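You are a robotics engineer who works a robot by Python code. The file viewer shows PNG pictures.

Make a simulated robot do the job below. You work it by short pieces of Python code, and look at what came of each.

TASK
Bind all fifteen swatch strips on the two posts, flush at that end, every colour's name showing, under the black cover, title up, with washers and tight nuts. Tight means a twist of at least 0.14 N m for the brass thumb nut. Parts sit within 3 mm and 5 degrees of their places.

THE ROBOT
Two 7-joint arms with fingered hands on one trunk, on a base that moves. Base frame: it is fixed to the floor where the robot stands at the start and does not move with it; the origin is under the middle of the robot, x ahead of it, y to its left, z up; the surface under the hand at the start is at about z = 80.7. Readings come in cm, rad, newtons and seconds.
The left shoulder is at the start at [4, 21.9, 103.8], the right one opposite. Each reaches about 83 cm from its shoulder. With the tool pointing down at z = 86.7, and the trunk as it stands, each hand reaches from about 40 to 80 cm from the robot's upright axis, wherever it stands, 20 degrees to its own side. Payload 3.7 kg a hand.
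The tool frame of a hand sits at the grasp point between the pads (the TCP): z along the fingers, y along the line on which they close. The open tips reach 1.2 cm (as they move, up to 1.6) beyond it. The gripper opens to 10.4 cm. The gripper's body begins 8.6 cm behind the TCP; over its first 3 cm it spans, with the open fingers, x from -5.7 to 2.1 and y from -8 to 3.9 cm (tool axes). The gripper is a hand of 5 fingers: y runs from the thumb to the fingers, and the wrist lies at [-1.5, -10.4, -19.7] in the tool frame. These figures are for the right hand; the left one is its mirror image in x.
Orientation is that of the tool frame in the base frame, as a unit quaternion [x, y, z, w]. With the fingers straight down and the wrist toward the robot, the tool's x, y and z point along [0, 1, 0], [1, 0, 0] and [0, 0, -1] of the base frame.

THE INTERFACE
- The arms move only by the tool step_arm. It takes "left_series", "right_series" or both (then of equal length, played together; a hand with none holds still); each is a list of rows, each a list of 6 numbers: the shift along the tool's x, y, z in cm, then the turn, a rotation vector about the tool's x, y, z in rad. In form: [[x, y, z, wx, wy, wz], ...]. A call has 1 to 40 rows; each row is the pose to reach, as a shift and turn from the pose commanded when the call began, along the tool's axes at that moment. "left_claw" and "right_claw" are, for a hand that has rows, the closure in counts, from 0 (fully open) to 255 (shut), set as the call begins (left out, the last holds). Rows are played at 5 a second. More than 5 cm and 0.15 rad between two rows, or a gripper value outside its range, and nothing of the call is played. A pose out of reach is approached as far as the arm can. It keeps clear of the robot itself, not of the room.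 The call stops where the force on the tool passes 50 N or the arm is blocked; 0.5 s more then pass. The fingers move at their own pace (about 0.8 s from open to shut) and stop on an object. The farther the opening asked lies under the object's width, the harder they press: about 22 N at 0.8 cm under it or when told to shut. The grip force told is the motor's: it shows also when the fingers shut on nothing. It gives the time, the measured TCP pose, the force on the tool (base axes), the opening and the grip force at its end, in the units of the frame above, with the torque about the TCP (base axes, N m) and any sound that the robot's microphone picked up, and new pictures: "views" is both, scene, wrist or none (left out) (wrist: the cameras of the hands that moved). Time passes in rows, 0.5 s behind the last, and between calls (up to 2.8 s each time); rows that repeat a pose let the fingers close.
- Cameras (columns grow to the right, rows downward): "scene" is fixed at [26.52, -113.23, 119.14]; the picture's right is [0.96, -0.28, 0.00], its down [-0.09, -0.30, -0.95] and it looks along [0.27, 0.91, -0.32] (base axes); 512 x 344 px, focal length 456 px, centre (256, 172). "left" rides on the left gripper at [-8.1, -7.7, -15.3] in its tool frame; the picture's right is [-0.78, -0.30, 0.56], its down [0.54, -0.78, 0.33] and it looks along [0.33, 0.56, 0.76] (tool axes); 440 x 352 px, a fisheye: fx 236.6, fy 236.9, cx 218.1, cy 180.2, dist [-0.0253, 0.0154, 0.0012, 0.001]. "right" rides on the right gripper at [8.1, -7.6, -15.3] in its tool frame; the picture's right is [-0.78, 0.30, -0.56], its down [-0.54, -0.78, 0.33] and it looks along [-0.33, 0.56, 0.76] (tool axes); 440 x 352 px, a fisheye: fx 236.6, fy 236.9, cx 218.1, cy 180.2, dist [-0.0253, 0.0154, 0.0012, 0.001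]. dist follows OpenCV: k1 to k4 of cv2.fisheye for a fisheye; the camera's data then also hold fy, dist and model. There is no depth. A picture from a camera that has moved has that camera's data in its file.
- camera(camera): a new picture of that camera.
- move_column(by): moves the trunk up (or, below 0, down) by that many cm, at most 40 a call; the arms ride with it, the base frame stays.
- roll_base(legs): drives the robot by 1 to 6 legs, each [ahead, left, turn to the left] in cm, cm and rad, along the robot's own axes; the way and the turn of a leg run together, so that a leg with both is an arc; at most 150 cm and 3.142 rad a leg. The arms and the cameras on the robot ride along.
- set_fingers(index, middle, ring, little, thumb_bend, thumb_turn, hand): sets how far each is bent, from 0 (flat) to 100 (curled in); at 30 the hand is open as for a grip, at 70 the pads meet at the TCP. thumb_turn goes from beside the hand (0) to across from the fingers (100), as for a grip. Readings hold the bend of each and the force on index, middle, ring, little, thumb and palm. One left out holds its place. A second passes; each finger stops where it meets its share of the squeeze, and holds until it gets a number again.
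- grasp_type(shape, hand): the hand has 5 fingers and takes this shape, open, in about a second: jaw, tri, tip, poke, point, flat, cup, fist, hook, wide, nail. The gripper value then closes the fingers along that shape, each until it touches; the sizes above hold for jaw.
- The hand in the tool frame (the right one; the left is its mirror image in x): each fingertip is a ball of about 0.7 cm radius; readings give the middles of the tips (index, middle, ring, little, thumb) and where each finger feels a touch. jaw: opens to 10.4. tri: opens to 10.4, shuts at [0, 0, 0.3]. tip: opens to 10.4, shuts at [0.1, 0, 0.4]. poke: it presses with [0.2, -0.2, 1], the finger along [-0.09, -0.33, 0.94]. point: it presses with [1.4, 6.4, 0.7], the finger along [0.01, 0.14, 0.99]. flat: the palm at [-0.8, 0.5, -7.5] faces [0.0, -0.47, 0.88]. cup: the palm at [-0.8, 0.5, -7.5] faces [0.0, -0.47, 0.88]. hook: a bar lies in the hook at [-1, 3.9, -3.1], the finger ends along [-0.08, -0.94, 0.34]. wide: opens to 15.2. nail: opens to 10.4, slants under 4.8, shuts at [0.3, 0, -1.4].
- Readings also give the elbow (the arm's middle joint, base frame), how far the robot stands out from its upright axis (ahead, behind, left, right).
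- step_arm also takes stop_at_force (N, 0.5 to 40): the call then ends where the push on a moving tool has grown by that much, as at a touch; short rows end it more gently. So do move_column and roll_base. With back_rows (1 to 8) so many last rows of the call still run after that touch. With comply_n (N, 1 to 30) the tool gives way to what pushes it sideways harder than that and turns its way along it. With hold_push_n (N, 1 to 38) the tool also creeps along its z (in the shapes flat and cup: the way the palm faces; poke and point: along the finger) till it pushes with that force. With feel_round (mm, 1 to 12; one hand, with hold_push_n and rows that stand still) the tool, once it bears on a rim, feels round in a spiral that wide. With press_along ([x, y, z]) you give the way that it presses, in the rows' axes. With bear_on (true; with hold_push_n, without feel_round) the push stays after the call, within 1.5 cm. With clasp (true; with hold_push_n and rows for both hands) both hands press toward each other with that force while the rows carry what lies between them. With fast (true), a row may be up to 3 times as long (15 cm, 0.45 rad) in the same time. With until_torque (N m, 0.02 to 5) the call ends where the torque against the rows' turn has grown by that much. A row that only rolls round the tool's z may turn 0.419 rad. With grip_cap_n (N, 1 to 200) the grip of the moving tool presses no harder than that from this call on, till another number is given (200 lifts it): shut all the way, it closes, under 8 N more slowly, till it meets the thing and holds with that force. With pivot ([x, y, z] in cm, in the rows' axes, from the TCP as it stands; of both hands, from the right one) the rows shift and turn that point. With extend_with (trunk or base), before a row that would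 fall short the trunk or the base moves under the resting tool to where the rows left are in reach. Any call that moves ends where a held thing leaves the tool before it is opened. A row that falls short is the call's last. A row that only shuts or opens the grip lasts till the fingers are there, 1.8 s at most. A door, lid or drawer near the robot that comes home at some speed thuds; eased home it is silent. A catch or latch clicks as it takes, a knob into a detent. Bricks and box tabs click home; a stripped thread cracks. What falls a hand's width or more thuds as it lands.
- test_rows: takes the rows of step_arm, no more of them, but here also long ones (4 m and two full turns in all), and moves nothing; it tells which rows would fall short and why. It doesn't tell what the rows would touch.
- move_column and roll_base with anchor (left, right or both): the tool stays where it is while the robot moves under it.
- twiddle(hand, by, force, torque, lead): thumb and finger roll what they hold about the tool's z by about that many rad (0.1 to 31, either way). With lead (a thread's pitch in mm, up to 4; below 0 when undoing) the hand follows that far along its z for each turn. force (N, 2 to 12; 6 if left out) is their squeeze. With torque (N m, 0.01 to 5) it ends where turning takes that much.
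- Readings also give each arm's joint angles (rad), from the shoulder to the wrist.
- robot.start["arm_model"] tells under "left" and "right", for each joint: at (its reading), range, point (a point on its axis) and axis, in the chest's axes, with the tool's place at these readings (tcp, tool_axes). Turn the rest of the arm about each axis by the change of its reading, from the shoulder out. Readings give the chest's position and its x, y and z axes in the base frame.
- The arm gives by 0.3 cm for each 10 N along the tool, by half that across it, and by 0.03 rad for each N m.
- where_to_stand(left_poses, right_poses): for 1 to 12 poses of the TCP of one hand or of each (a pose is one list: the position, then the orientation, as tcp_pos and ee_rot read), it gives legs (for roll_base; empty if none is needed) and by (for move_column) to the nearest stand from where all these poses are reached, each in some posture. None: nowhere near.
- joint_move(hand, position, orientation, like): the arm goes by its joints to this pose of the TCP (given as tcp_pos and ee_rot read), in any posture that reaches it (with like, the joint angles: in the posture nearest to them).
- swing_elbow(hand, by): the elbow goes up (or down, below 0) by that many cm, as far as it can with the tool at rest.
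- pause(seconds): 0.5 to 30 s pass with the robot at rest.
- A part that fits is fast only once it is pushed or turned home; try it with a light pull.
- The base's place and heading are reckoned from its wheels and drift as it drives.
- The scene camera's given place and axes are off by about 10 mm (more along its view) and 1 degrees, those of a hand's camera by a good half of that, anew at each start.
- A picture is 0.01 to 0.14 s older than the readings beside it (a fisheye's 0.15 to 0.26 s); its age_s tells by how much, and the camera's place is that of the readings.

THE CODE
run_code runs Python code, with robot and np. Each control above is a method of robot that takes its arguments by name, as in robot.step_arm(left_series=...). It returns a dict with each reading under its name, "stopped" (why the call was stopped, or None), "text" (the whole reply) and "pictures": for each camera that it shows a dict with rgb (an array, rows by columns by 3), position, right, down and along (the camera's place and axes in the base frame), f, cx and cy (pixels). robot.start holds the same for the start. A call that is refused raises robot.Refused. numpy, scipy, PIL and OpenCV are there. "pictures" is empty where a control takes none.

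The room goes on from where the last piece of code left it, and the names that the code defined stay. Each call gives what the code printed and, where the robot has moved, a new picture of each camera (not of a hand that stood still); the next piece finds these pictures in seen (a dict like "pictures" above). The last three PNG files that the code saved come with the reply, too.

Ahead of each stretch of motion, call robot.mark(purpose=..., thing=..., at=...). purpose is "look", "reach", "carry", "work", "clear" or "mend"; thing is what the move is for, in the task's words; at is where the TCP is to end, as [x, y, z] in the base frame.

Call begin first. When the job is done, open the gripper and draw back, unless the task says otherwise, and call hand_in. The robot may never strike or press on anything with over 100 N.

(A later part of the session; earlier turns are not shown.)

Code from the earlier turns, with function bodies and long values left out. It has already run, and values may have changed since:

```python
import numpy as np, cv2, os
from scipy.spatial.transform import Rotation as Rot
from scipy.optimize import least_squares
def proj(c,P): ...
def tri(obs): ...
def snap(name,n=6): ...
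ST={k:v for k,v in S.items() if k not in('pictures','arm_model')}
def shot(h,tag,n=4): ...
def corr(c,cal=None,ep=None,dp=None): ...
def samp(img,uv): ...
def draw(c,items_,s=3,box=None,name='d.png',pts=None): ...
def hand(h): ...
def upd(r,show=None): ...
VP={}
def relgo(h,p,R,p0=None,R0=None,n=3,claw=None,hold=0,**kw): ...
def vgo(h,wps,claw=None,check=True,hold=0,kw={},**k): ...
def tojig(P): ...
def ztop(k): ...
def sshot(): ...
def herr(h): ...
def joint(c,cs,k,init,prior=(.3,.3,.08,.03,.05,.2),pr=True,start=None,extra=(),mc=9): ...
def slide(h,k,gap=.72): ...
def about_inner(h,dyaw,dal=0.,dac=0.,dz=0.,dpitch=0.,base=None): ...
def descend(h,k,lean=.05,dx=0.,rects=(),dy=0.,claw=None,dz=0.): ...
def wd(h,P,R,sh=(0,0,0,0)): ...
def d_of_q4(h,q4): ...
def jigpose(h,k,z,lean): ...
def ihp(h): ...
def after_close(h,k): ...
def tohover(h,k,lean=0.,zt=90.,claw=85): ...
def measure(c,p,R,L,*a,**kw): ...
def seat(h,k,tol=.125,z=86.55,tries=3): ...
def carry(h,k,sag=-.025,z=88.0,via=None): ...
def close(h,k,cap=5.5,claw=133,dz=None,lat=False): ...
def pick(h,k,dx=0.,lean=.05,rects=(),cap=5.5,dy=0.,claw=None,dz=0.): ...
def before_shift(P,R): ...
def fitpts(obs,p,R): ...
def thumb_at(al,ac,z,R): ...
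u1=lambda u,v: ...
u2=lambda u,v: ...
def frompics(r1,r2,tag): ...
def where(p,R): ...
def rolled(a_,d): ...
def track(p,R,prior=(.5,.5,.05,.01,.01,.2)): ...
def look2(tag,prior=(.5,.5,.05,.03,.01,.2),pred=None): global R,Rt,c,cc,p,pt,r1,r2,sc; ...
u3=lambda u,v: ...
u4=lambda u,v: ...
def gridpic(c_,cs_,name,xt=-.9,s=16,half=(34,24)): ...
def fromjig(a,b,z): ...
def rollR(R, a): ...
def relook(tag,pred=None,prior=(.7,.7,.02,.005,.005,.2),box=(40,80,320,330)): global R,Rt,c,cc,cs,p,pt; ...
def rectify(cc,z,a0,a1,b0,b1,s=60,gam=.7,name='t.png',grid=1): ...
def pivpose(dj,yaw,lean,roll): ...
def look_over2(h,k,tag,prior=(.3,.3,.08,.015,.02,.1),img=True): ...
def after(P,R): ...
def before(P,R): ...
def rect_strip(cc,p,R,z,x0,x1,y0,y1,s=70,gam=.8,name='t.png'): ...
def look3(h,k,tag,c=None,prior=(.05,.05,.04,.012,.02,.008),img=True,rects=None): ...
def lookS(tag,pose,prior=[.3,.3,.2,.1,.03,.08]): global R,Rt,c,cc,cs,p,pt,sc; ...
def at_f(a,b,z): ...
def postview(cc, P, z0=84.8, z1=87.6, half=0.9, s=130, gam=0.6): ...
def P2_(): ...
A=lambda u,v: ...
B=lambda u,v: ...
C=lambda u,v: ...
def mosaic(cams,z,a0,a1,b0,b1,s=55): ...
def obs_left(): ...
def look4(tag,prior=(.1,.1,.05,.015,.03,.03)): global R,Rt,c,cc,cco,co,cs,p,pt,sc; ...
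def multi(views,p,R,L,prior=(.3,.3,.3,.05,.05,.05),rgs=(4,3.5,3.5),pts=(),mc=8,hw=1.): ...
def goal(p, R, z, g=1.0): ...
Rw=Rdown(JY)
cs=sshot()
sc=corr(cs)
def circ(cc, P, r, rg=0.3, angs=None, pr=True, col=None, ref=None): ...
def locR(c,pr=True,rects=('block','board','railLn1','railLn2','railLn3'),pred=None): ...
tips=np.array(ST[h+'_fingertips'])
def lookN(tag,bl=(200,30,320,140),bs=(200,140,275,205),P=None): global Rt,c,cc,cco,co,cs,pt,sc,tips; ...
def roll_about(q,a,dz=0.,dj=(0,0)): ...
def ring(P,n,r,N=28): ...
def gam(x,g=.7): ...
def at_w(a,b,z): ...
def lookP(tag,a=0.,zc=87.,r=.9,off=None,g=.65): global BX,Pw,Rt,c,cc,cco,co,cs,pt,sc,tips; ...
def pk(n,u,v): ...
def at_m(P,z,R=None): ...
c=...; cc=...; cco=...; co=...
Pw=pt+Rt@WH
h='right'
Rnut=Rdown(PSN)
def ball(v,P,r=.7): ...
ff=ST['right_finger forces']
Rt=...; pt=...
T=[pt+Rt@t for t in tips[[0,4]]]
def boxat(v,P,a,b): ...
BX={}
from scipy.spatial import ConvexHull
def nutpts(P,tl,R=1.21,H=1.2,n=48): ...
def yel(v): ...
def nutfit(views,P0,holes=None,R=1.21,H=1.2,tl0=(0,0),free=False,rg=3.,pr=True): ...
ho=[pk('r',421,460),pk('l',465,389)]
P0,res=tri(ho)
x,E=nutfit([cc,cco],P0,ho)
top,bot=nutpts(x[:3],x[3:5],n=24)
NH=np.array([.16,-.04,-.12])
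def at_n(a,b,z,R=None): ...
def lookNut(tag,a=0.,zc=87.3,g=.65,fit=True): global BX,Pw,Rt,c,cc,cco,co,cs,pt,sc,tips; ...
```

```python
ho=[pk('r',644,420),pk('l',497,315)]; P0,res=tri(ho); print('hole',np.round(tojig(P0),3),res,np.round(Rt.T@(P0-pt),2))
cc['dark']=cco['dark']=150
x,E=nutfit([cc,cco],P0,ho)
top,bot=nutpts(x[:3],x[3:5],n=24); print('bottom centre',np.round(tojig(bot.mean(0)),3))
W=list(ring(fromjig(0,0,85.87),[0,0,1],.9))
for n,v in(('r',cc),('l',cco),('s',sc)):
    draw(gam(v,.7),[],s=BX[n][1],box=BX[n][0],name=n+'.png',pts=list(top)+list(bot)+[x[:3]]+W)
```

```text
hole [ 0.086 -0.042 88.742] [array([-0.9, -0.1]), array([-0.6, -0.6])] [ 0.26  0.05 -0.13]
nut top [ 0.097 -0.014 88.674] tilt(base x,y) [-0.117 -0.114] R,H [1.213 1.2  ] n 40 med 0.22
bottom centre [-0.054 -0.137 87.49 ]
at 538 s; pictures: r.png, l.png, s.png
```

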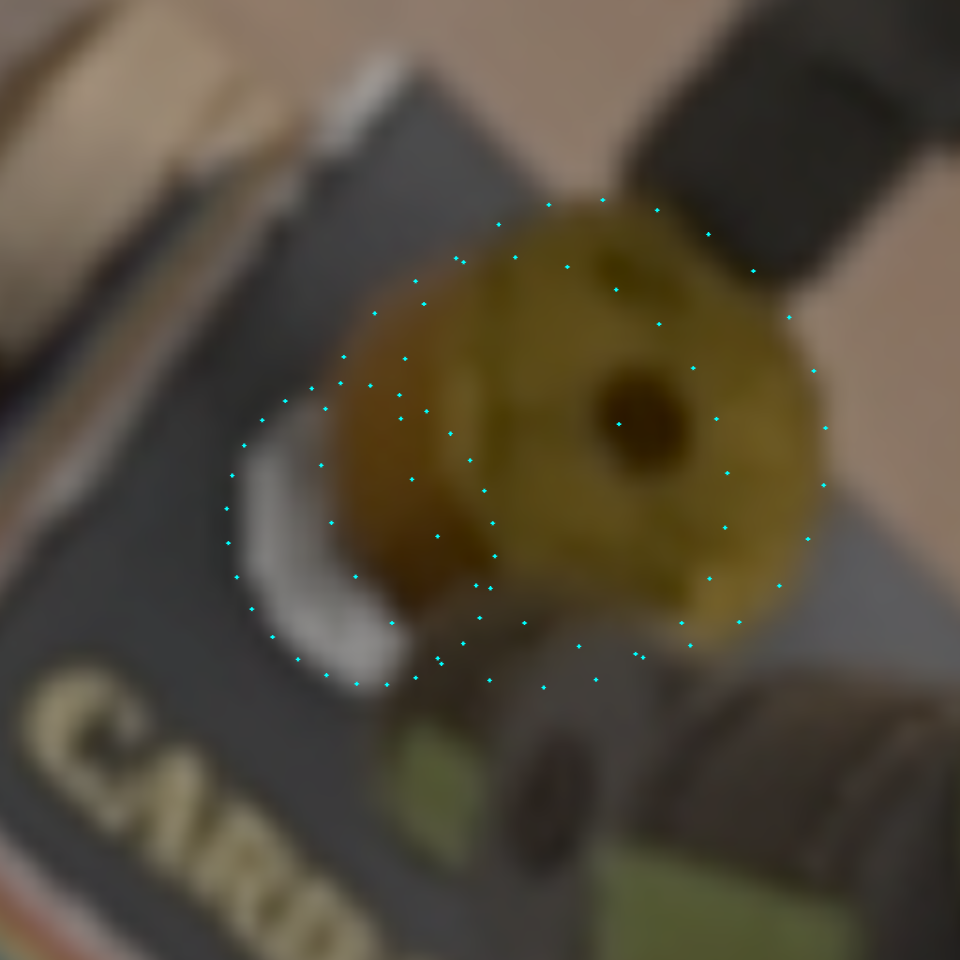

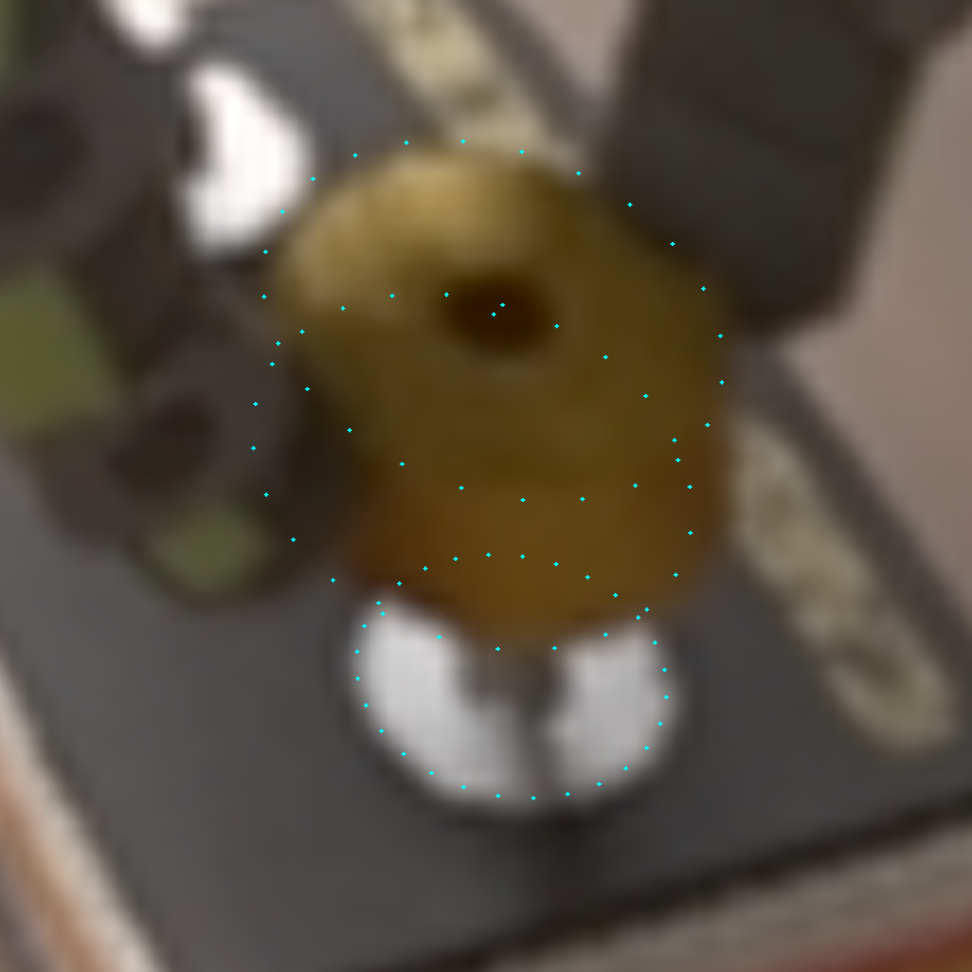

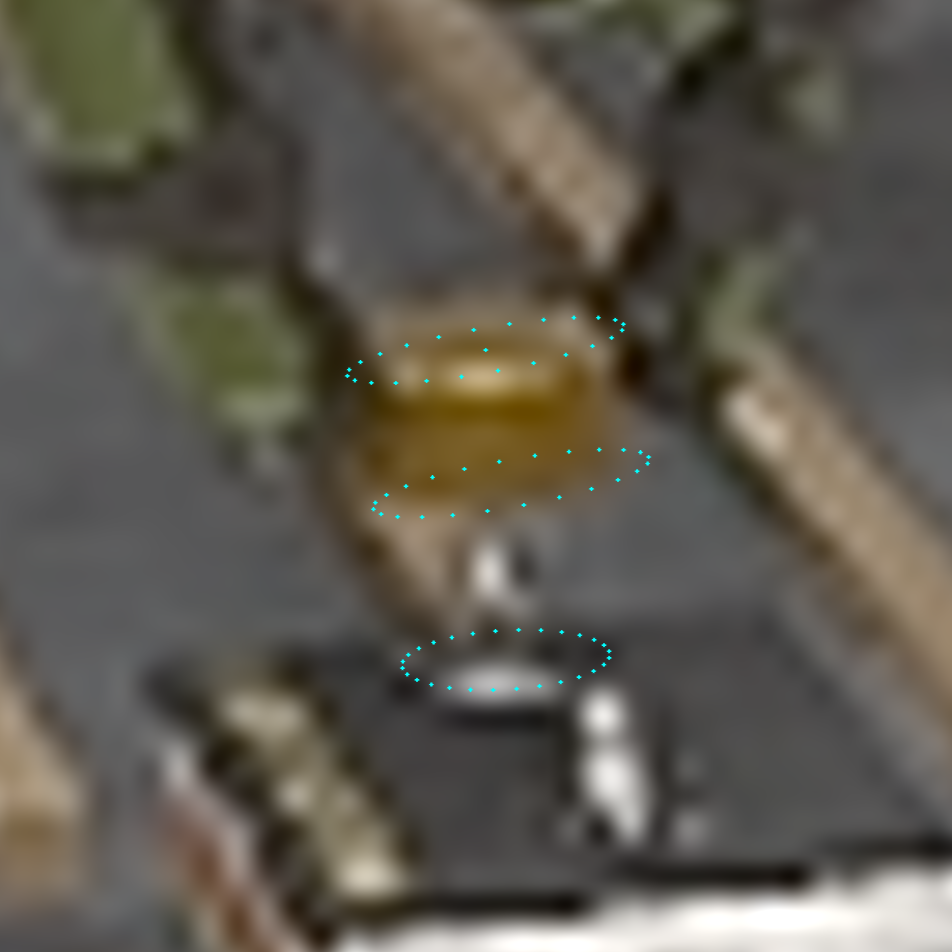

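```python
pt,Rt=VP[h]; p_before=np.array(ST['right_tcp_pos']); NH=np.array([.25,.05,-.12])
dl=Rt.T@(fromjig(-.10,.04,0)-fromjig(0,0,0)); dv=Rt.T@np.array([0,0,-1.])
rows=[[float(x) for x in np.r_[dl*min(1,(i+1)/1.)+dv*z,0,0,0]] for i,z in enumerate((.1,.22,.34,.44,.54,.62,.7,.78,.86,.94,1.02,1.1))]
rows+=[rows[-1]]*2
r=upd(robot.step_arm(right_series=rows,stop_at_force=2.)); print(r['stopped']); hand(h); print([l for l in r['text'].split('\n') if 'sound' in l or 'touch in' in l])
print('moved',np.round(np.array(ST['right_tcp_pos'])-p_before,2), ST['right_torque'])
VP[h]=(pt+np.array(ST['right_tcp_pos'])-p_before,Rt)
lookNut('n1f',zc=87.)
```

```text
STOPPED: stopped in row 8 (right hand): the force on the tool changed by as much as was asked; the commanded pose now lies on the row's line, as far along as the tool got
stopped in row 8 (right hand): the force on the tool changed by as much as was asked; the commanded pose now lies on the row's line, as far along as the tool got
{'tcp_pos': [35.92, -3.99, 88.15], 'force': [0.6, 0.8, -0.2], 'finger_gap': 1.76, 'grasp_force': 6.8, 'bend': [68.0, 100.0, 100.0, 100.0, 64.0, 100.0], 'finger forces': [3.2, 0.0, 0.0, 0.1, 2.1, 0.0], 'fingertips': [[0.04, 1.1, 0.25], [-0.82, -0.32, -5.81], [-2.62, -0.39, -6.52], [-3.65, -0.61, -7.07], [-0.03, -1.09, 0.11]], 'touch': [[-0.12, 1.1, 0.83], None, None, None, [-0.13, -1.2, 0.82]]}
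[]
moved [ 0.19  0.07 -0.58] [0.01, -0.08, 0.01]
loc [-0.134  0.098 -0.159  0.004  0.002  0.001] {} {'block': [(3, 13, 0.0)], 'board': [(0, 3, -0.3)], 'railLn1': [(0, 48, -0.1)], 'railLn2': [(0, 61, 0.1)], 'railLn3': [(0, 69, -0.0)]} [0.023 0.07  0.034 0.001 0.002 0.001]
nut top by tool (jig, from post) [ 0.056 -0.136 88.159] tilt [ 0.0006 -0.0012 -0.2478]
at 540 s; pictures: scene, right, r.png, l.png, s.png
```

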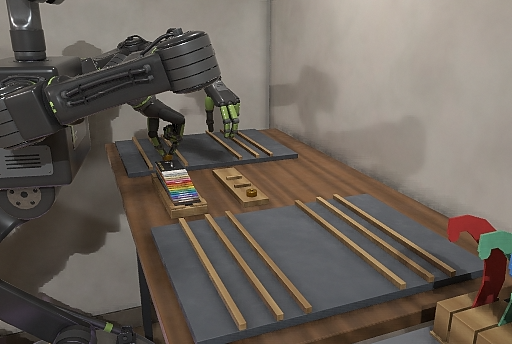

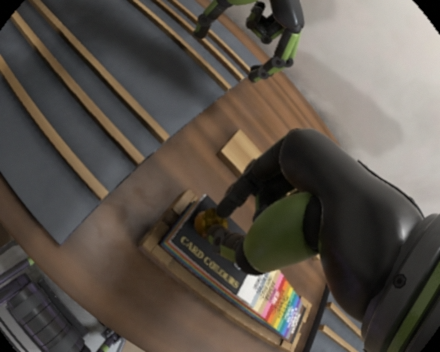

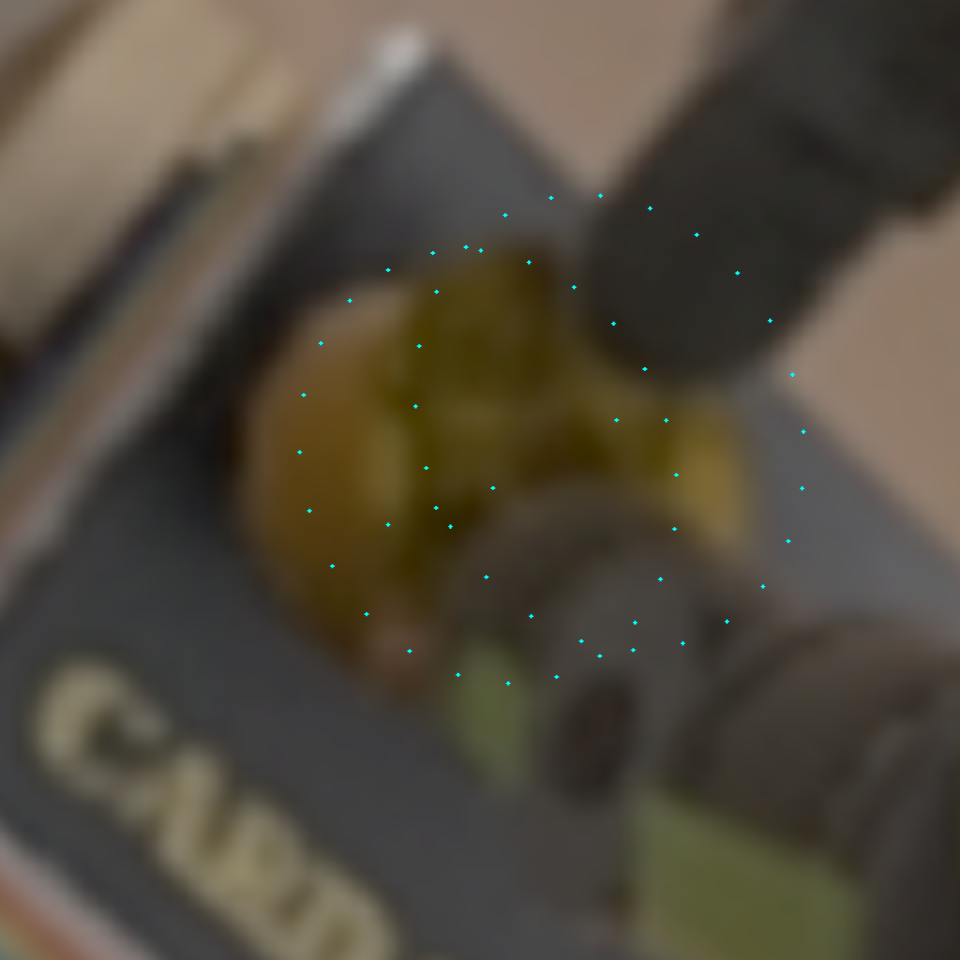

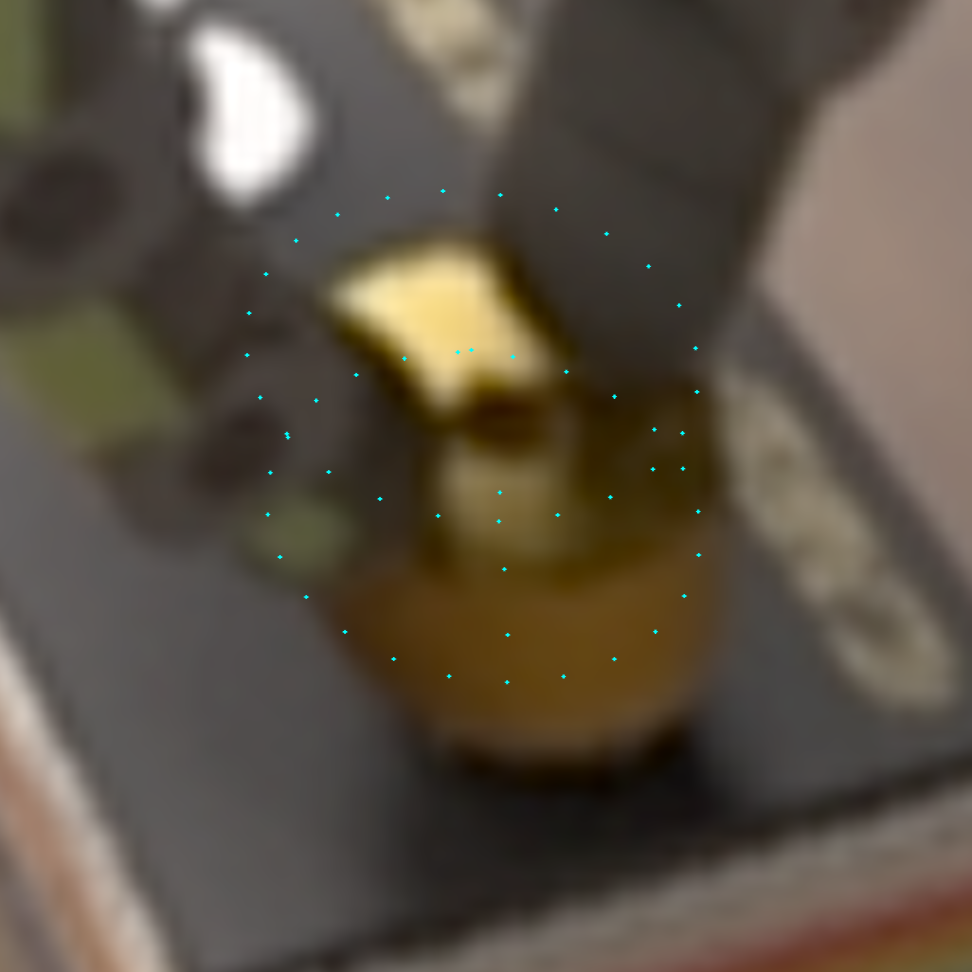

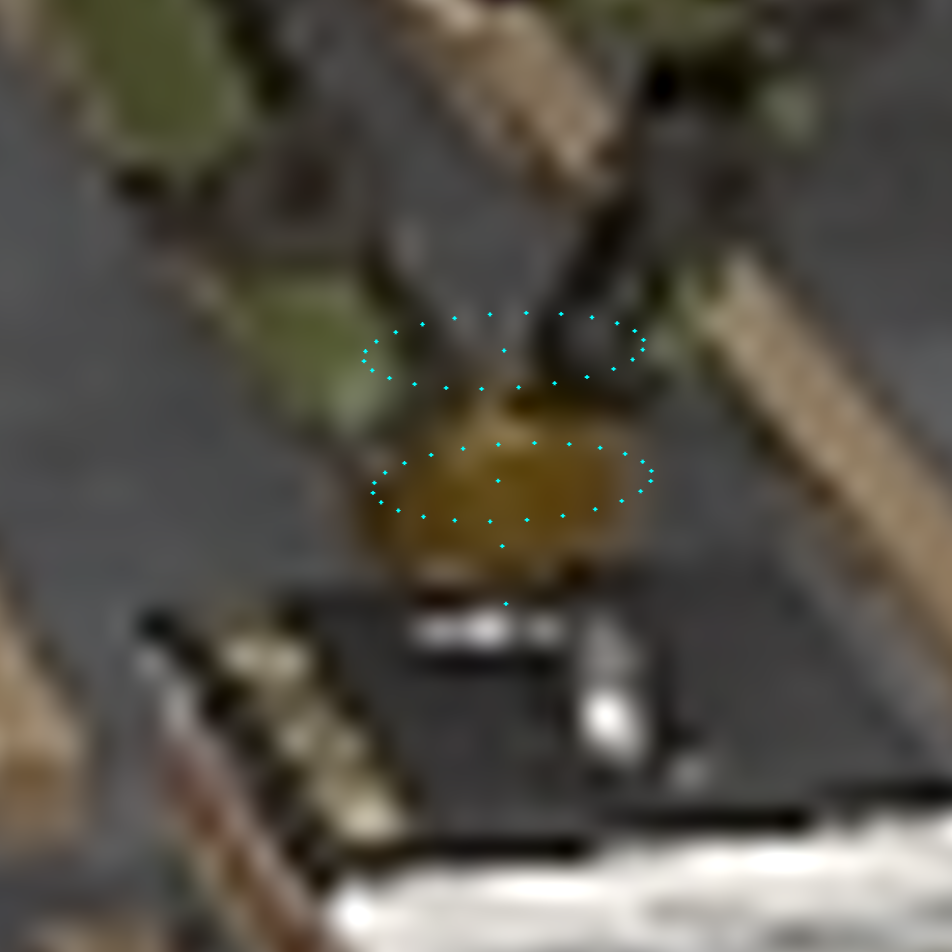

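```python
pt,Rt=VP[h]; p_before=np.array(ST['right_tcp_pos'])
robot.mark(purpose='work',thing='first brass thumb nut',at=[float(x) for x in fromjig(0,0,87.1)])
dz=pt[2]-86.97
rows=[[.11*a,-.09*a,float(dz*b),0,0,0] for a,b in((.5,0),(1,0),(1,.3),(1,.65),(1,.9),(1,1),(1,1),(1,1))]
r=upd(robot.step_arm(right_series=rows,right_claw=168,grip_cap_n=200,stop_at_force=3.)); print(r['stopped']); hand(h)
print('moved',np.round(np.array(ST['right_tcp_pos'])-p_before,2), ST['right_torque'])
VP[h]=(pt+np.array(ST['right_tcp_pos'])-p_before,Rt)
def lookT(tag,a=0.,ztop=87.5,zc=86.8,g=.65,b=.03):
    global c,cc,cs,sc,co,cco,pt,Rt,tips,Pw,BX
    c=shot(h,tag,n=8); cs=snap('scene',8); cs['h']='scene'; cs['cx']+=.22; sc=corr(cs); co,cco=obs_left(); cc=locR(c,pred=VP[h],pr=False); pt,Rt=VP[h]; tips=np.array(ST[h+'_fingertips'])
    Pw=fromjig(a,b,ztop); print('tcp z',round(pt[2],2),'nut top in tool',np.round(Rt.T@(Pw-pt),2),'tilt',np.round(Rot.from_matrix(Rw.T@Rt).as_rotvec(),4))
    top,bot=nutpts(Pw,(0,0),n=24); rp=list(top)+list(bot)+[Pw]; BX={}
    for n,v,hw,s in(('r',cc,40,12),('l',cco,34,14),('s',sc,20,24)):
        u=np.round(proj(v,fromjig(a,0,zc))).astype(int); box=(u[0]-hw,max(0,u[1]-hw),u[0]+hw,u[1]+hw); BX[n]=(box,s); draw(gam(v,g if n!='s' else .8),[],s=s,box=box,name=n+'.png',pts=rp)
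lookT('n1g')
```

```text
None
{'tcp_pos': [35.87, -4.03, 87.2], 'force': [0.7, -0.9, -0.3], 'finger_gap': 3.62, 'grasp_force': 0.0, 'bend': [56.0, 93.0, 95.0, 96.0, 56.0, 100.0], 'finger forces': [0.0, 0.0, 0.0, 0.0, 0.1, 0.0], 'fingertips': [[-0.03, 2.44, 0.42], [-0.85, -0.33, -4.72], [-2.49, -0.74, -5.6], [-3.65, -0.81, -6.24], [0.01, -2.55, 0.34]]}
moved [-0.05 -0.04 -0.95] [0.03, 0.02, 0.02]
tcp z 86.96 nut top in tool [ 0.23  0.01 -0.54] tilt [ 0.0006 -0.001  -0.2478]
at 542 s; pictures: scene, right, r.png, l.png, s.png
```

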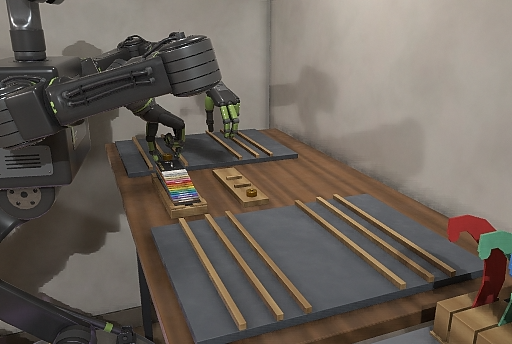

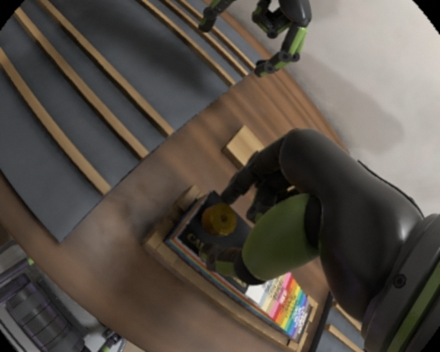

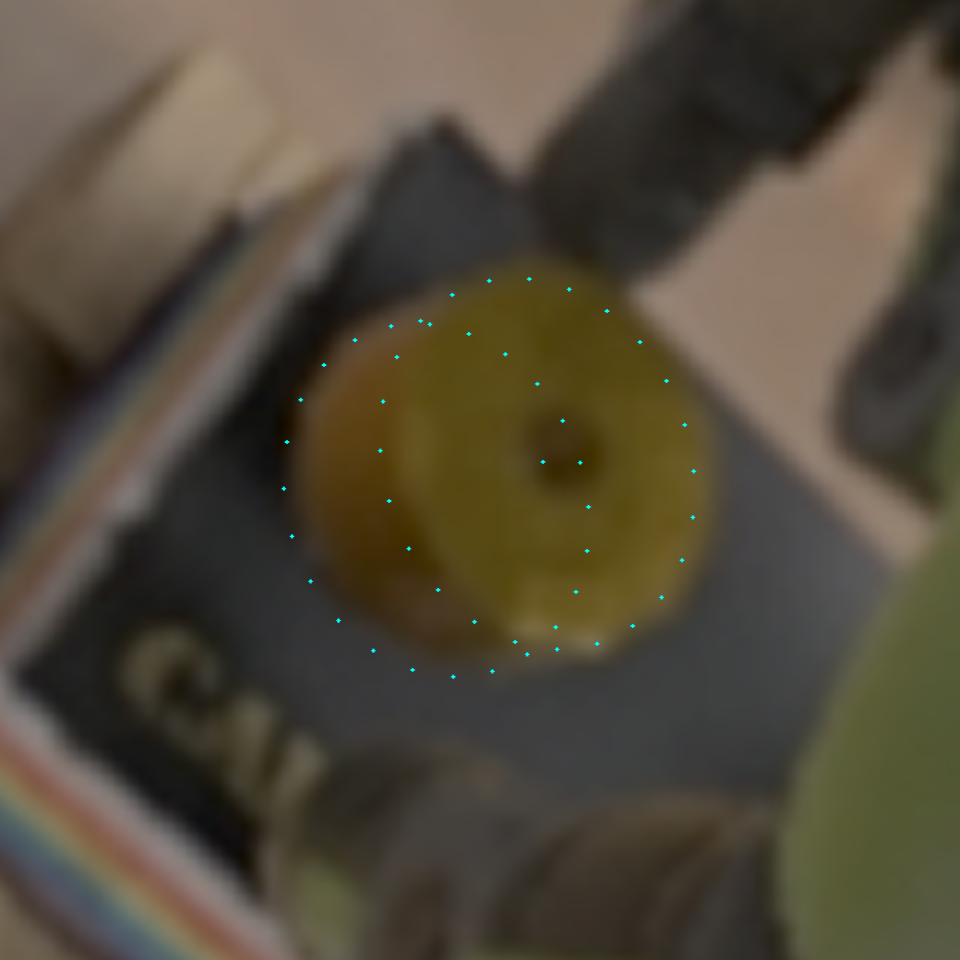

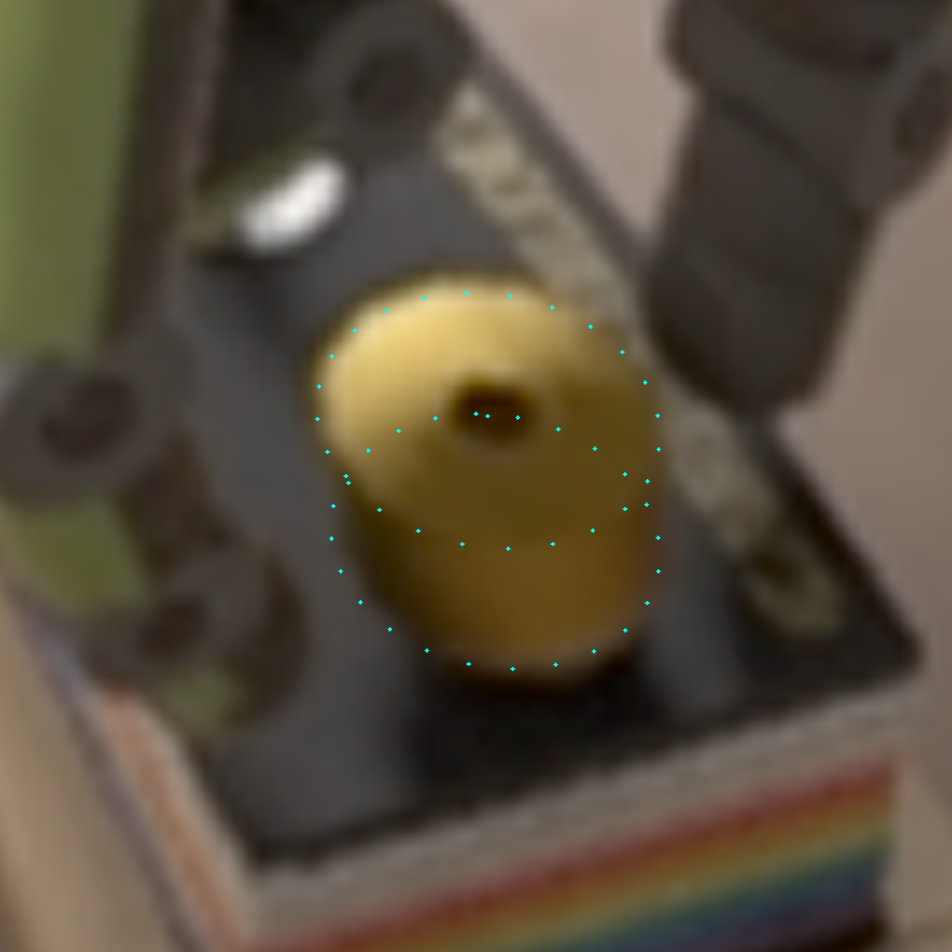

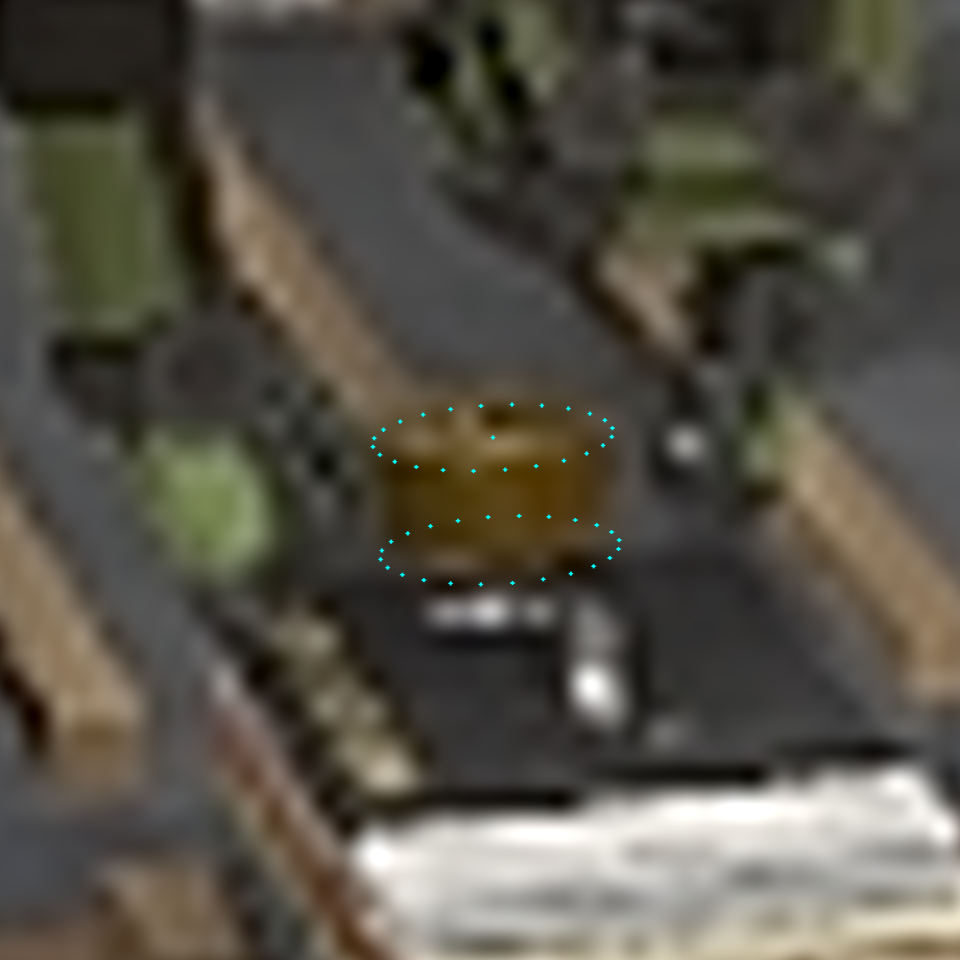

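```python
p_before=np.array(ST['right_tcp_pos']); pt,Rt=VP[h]
r=upd(robot.twiddle(hand='right',by=6.3,force=6,torque=.18,lead=.6))
print('\n'.join(l for l in r['text'].split('\n') if not l.startswith('left_')))
VP[h]=(pt+np.array(ST['right_tcp_pos'])-p_before,Rt)
lookT('n1h')
```

```text
t: 565.4
right_tcp_pos: [35.76, -4.1, 87.12]
right_ee_rot: [0.577, 0.817, -0.001, 0.002]
right_force: [-1.3, 0.2, 0.6]
right_mean force: [1.16, 0.59, 0.4]
right_torque: [0.01, 0.03, 0.0]
right_finger_gap: 2.57
right_grasp_force: 0.1
right_shape: tip
right_bend: [60.0, 96.0, 97.0, 98.0, 61.0, 100.0]
right_finger forces: [0.0, 0.0, 0.0, 0.1, 0.0, 0.0]
right_fingertips: [[0.69, 1.99, 0.46], [-0.8, -0.28, -5.03], [-2.51, -0.72, -5.78], [-3.67, -0.71, -6.37], [-0.62, -2.04, 0.23]]
right_joint angles: [1.85, 0.26, -1.607, 2.419, -2.004, 1.51, -1.367]
right_elbow: [37.5, -35.7, 111.63]
trunk travel left (down, up): [-26.8, 20.4]
robot x, y, heading: [6.34, -4.53, -0.089]
stands out: [50.3, 41.2, 55.9, 34.7]
chest position: [6.57, -4.36, 103.05]
chest axes: [[0.9956, -0.0941, -0.0012], [0.0941, 0.9956, -0.0013], [0.0013, 0.0012, 1.0]]
stops so far: 3
fingers rolled: 6.283
strokes: 10
tcp z 86.87 nut top in tool [ 0.26  0.   -0.63] tilt [ 0.0006 -0.0012 -0.2475]
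at 565 s; pictures: scene, right, r.png, l.png, s.png
```

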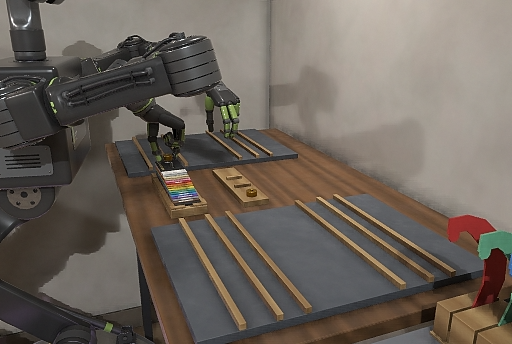

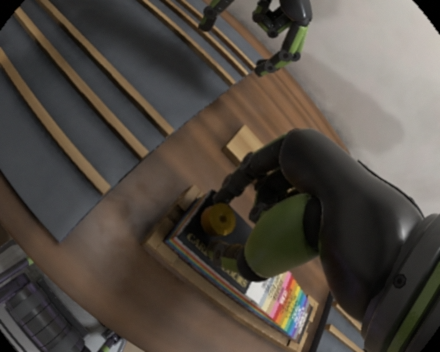

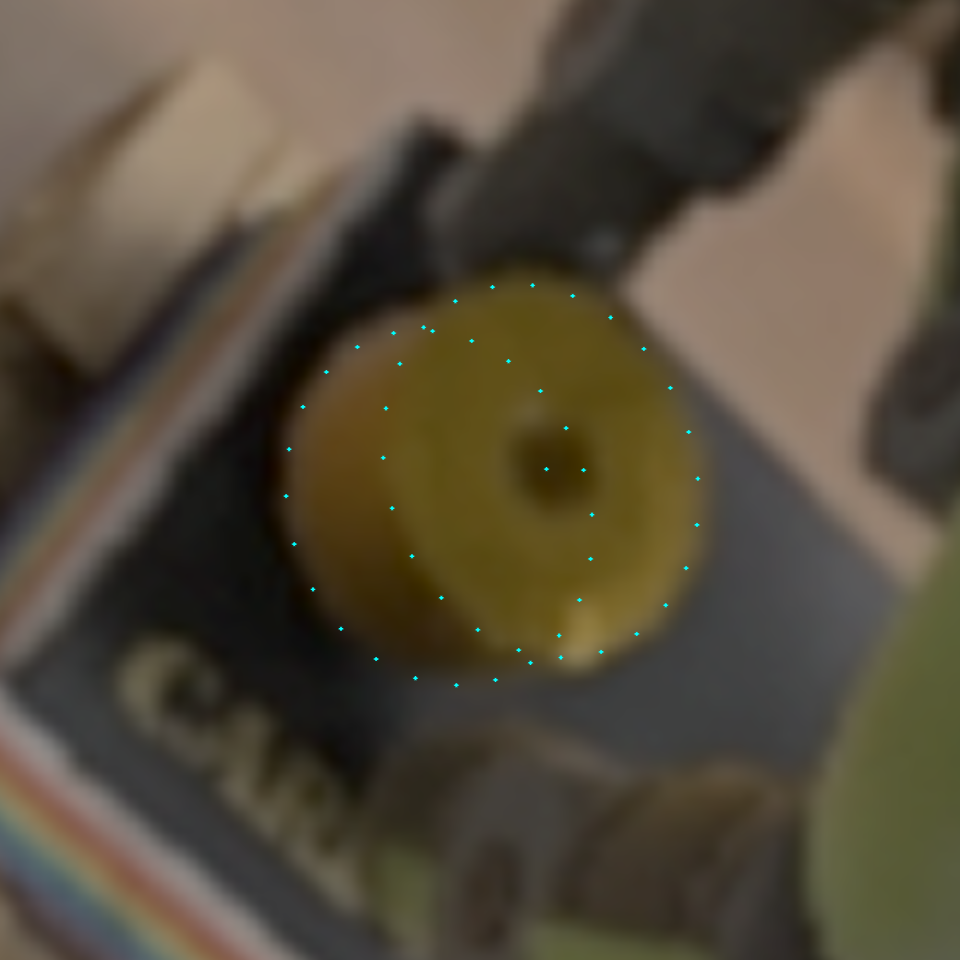

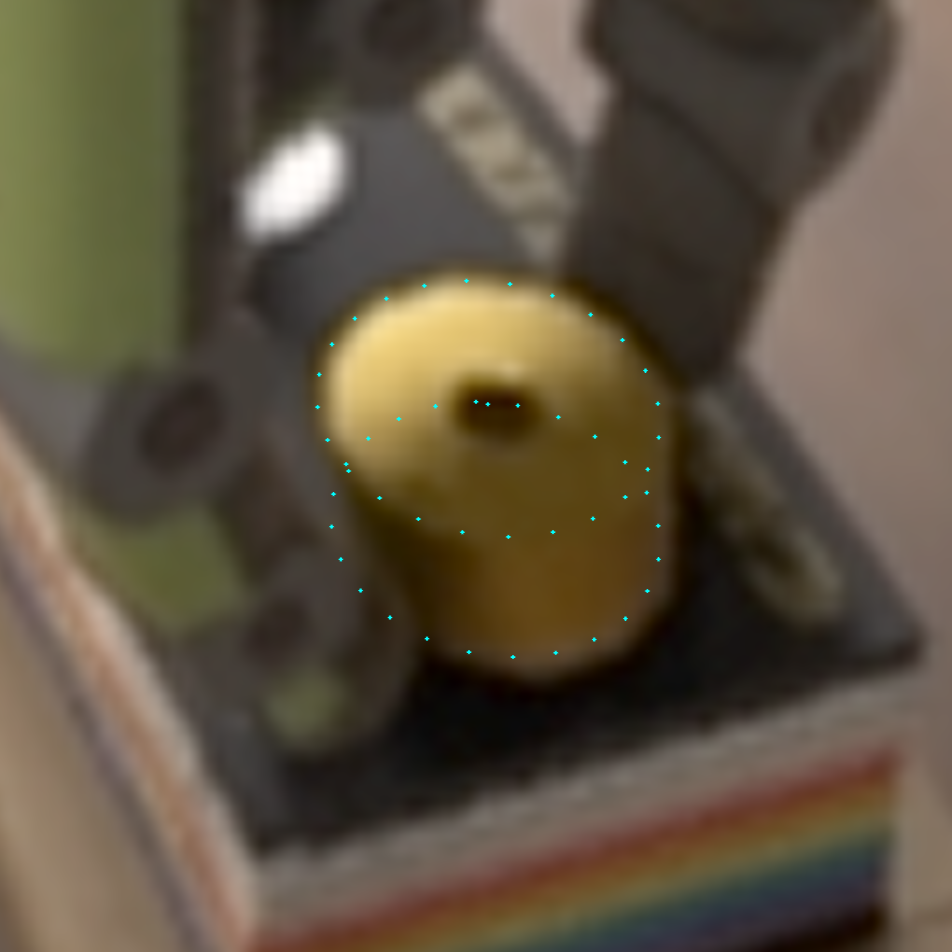

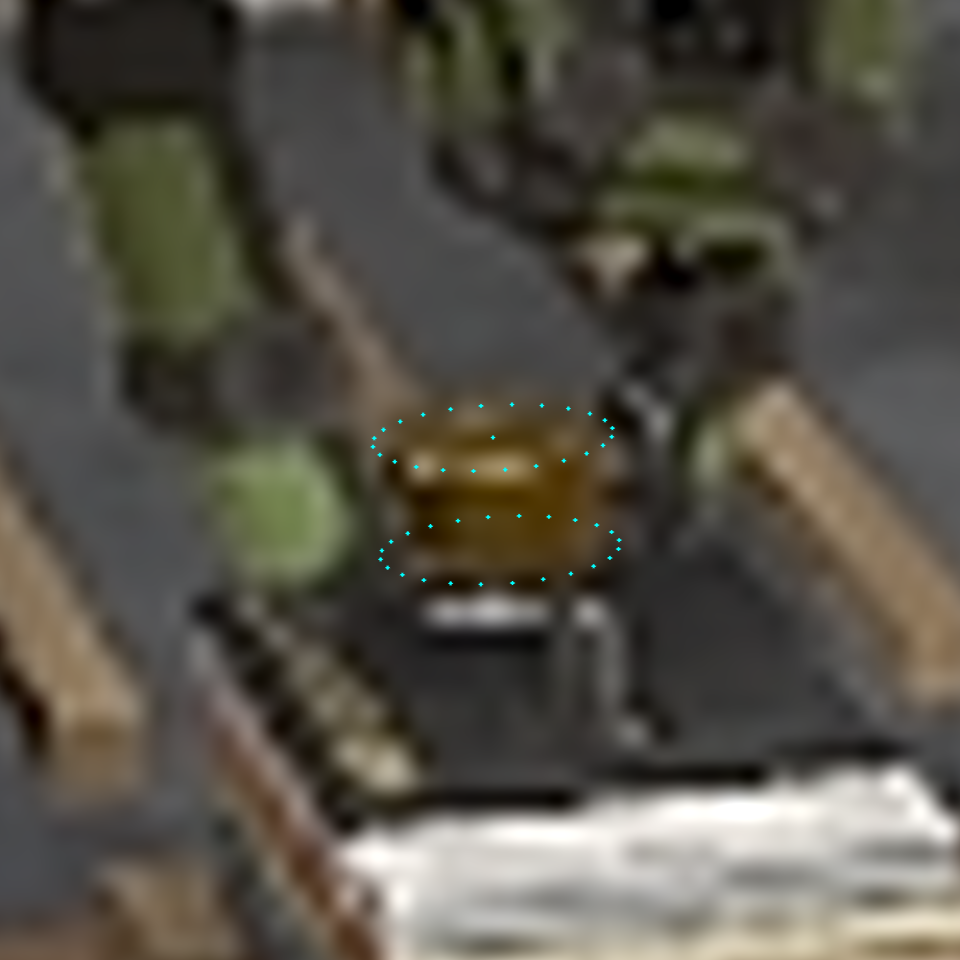

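```python
def tw(tag,a=0.,ztop=87.2,**k):
    global r
    p_before=np.array(ST['right_tcp_pos']); p0,R0=VP[h]; q0=Rot.from_quat(ST['right_ee_rot'])
    r=upd(robot.twiddle(hand='right',**k))
    skip=('left_','trunk','robot x','stands','chest','right_shape','right_bend','right_elbow')
    print('\n'.join(l for l in r['text'].split('\n') if not l.startswith(skip)))
    VP[h]=(p0+np.array(ST['right_tcp_pos'])-p_before,(Rot.from_quat(ST['right_ee_rot'])*q0.inv()).as_matrix()@R0)
    lookT(tag,a=a,ztop=ztop)
tw('n1i',ztop=87.2,by=31,force=6,torque=.2,lead=.35)
```

```text
STOPPED: it turns too hard, or the strokes slip, at about 0.18 N m
  >> stopped: it turns too hard, or the strokes slip, at about 0.18 N m
t: 668.4
right_tcp_pos: [34.03, -4.48, 86.78]
right_ee_rot: [-0.686, 0.728, -0.004, 0.001]
right_force: [2.9, -1.4, -0.2]
right_mean force: [-4.28, -0.9, 6.15]
right_torque: [0.01, -0.02, -0.01]
right_finger_gap: 3.5
right_grasp_force: 0.1
right_finger forces: [0.1, 0.0, 0.0, 0.1, 4.1, 0.1]
right_fingertips: [[0.08, 2.43, 0.41], [-0.93, -0.4, -4.67], [-2.46, -0.69, -5.64], [-3.63, -0.78, -6.17], [-0.06, -2.93, 0.25]]
right_touch: [-, -, -, -, [-0.07, -2.69, 0.62]]
right_joint angles: [1.791, 0.155, -1.688, 1.73, -0.731, 1.513, 1.459]
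stops so far: 3
fingers rolled: 20.909
strokes: 29
stopped: it turns too hard, or the strokes slip, at about 0.18 N m
tcp z 86.62 nut top in tool [-0.84 -1.85 -0.57] tilt [ 0.0106 -0.0101 -2.9854]
at 668 s; pictures: scene, right, r.png, l.png, s.png
```

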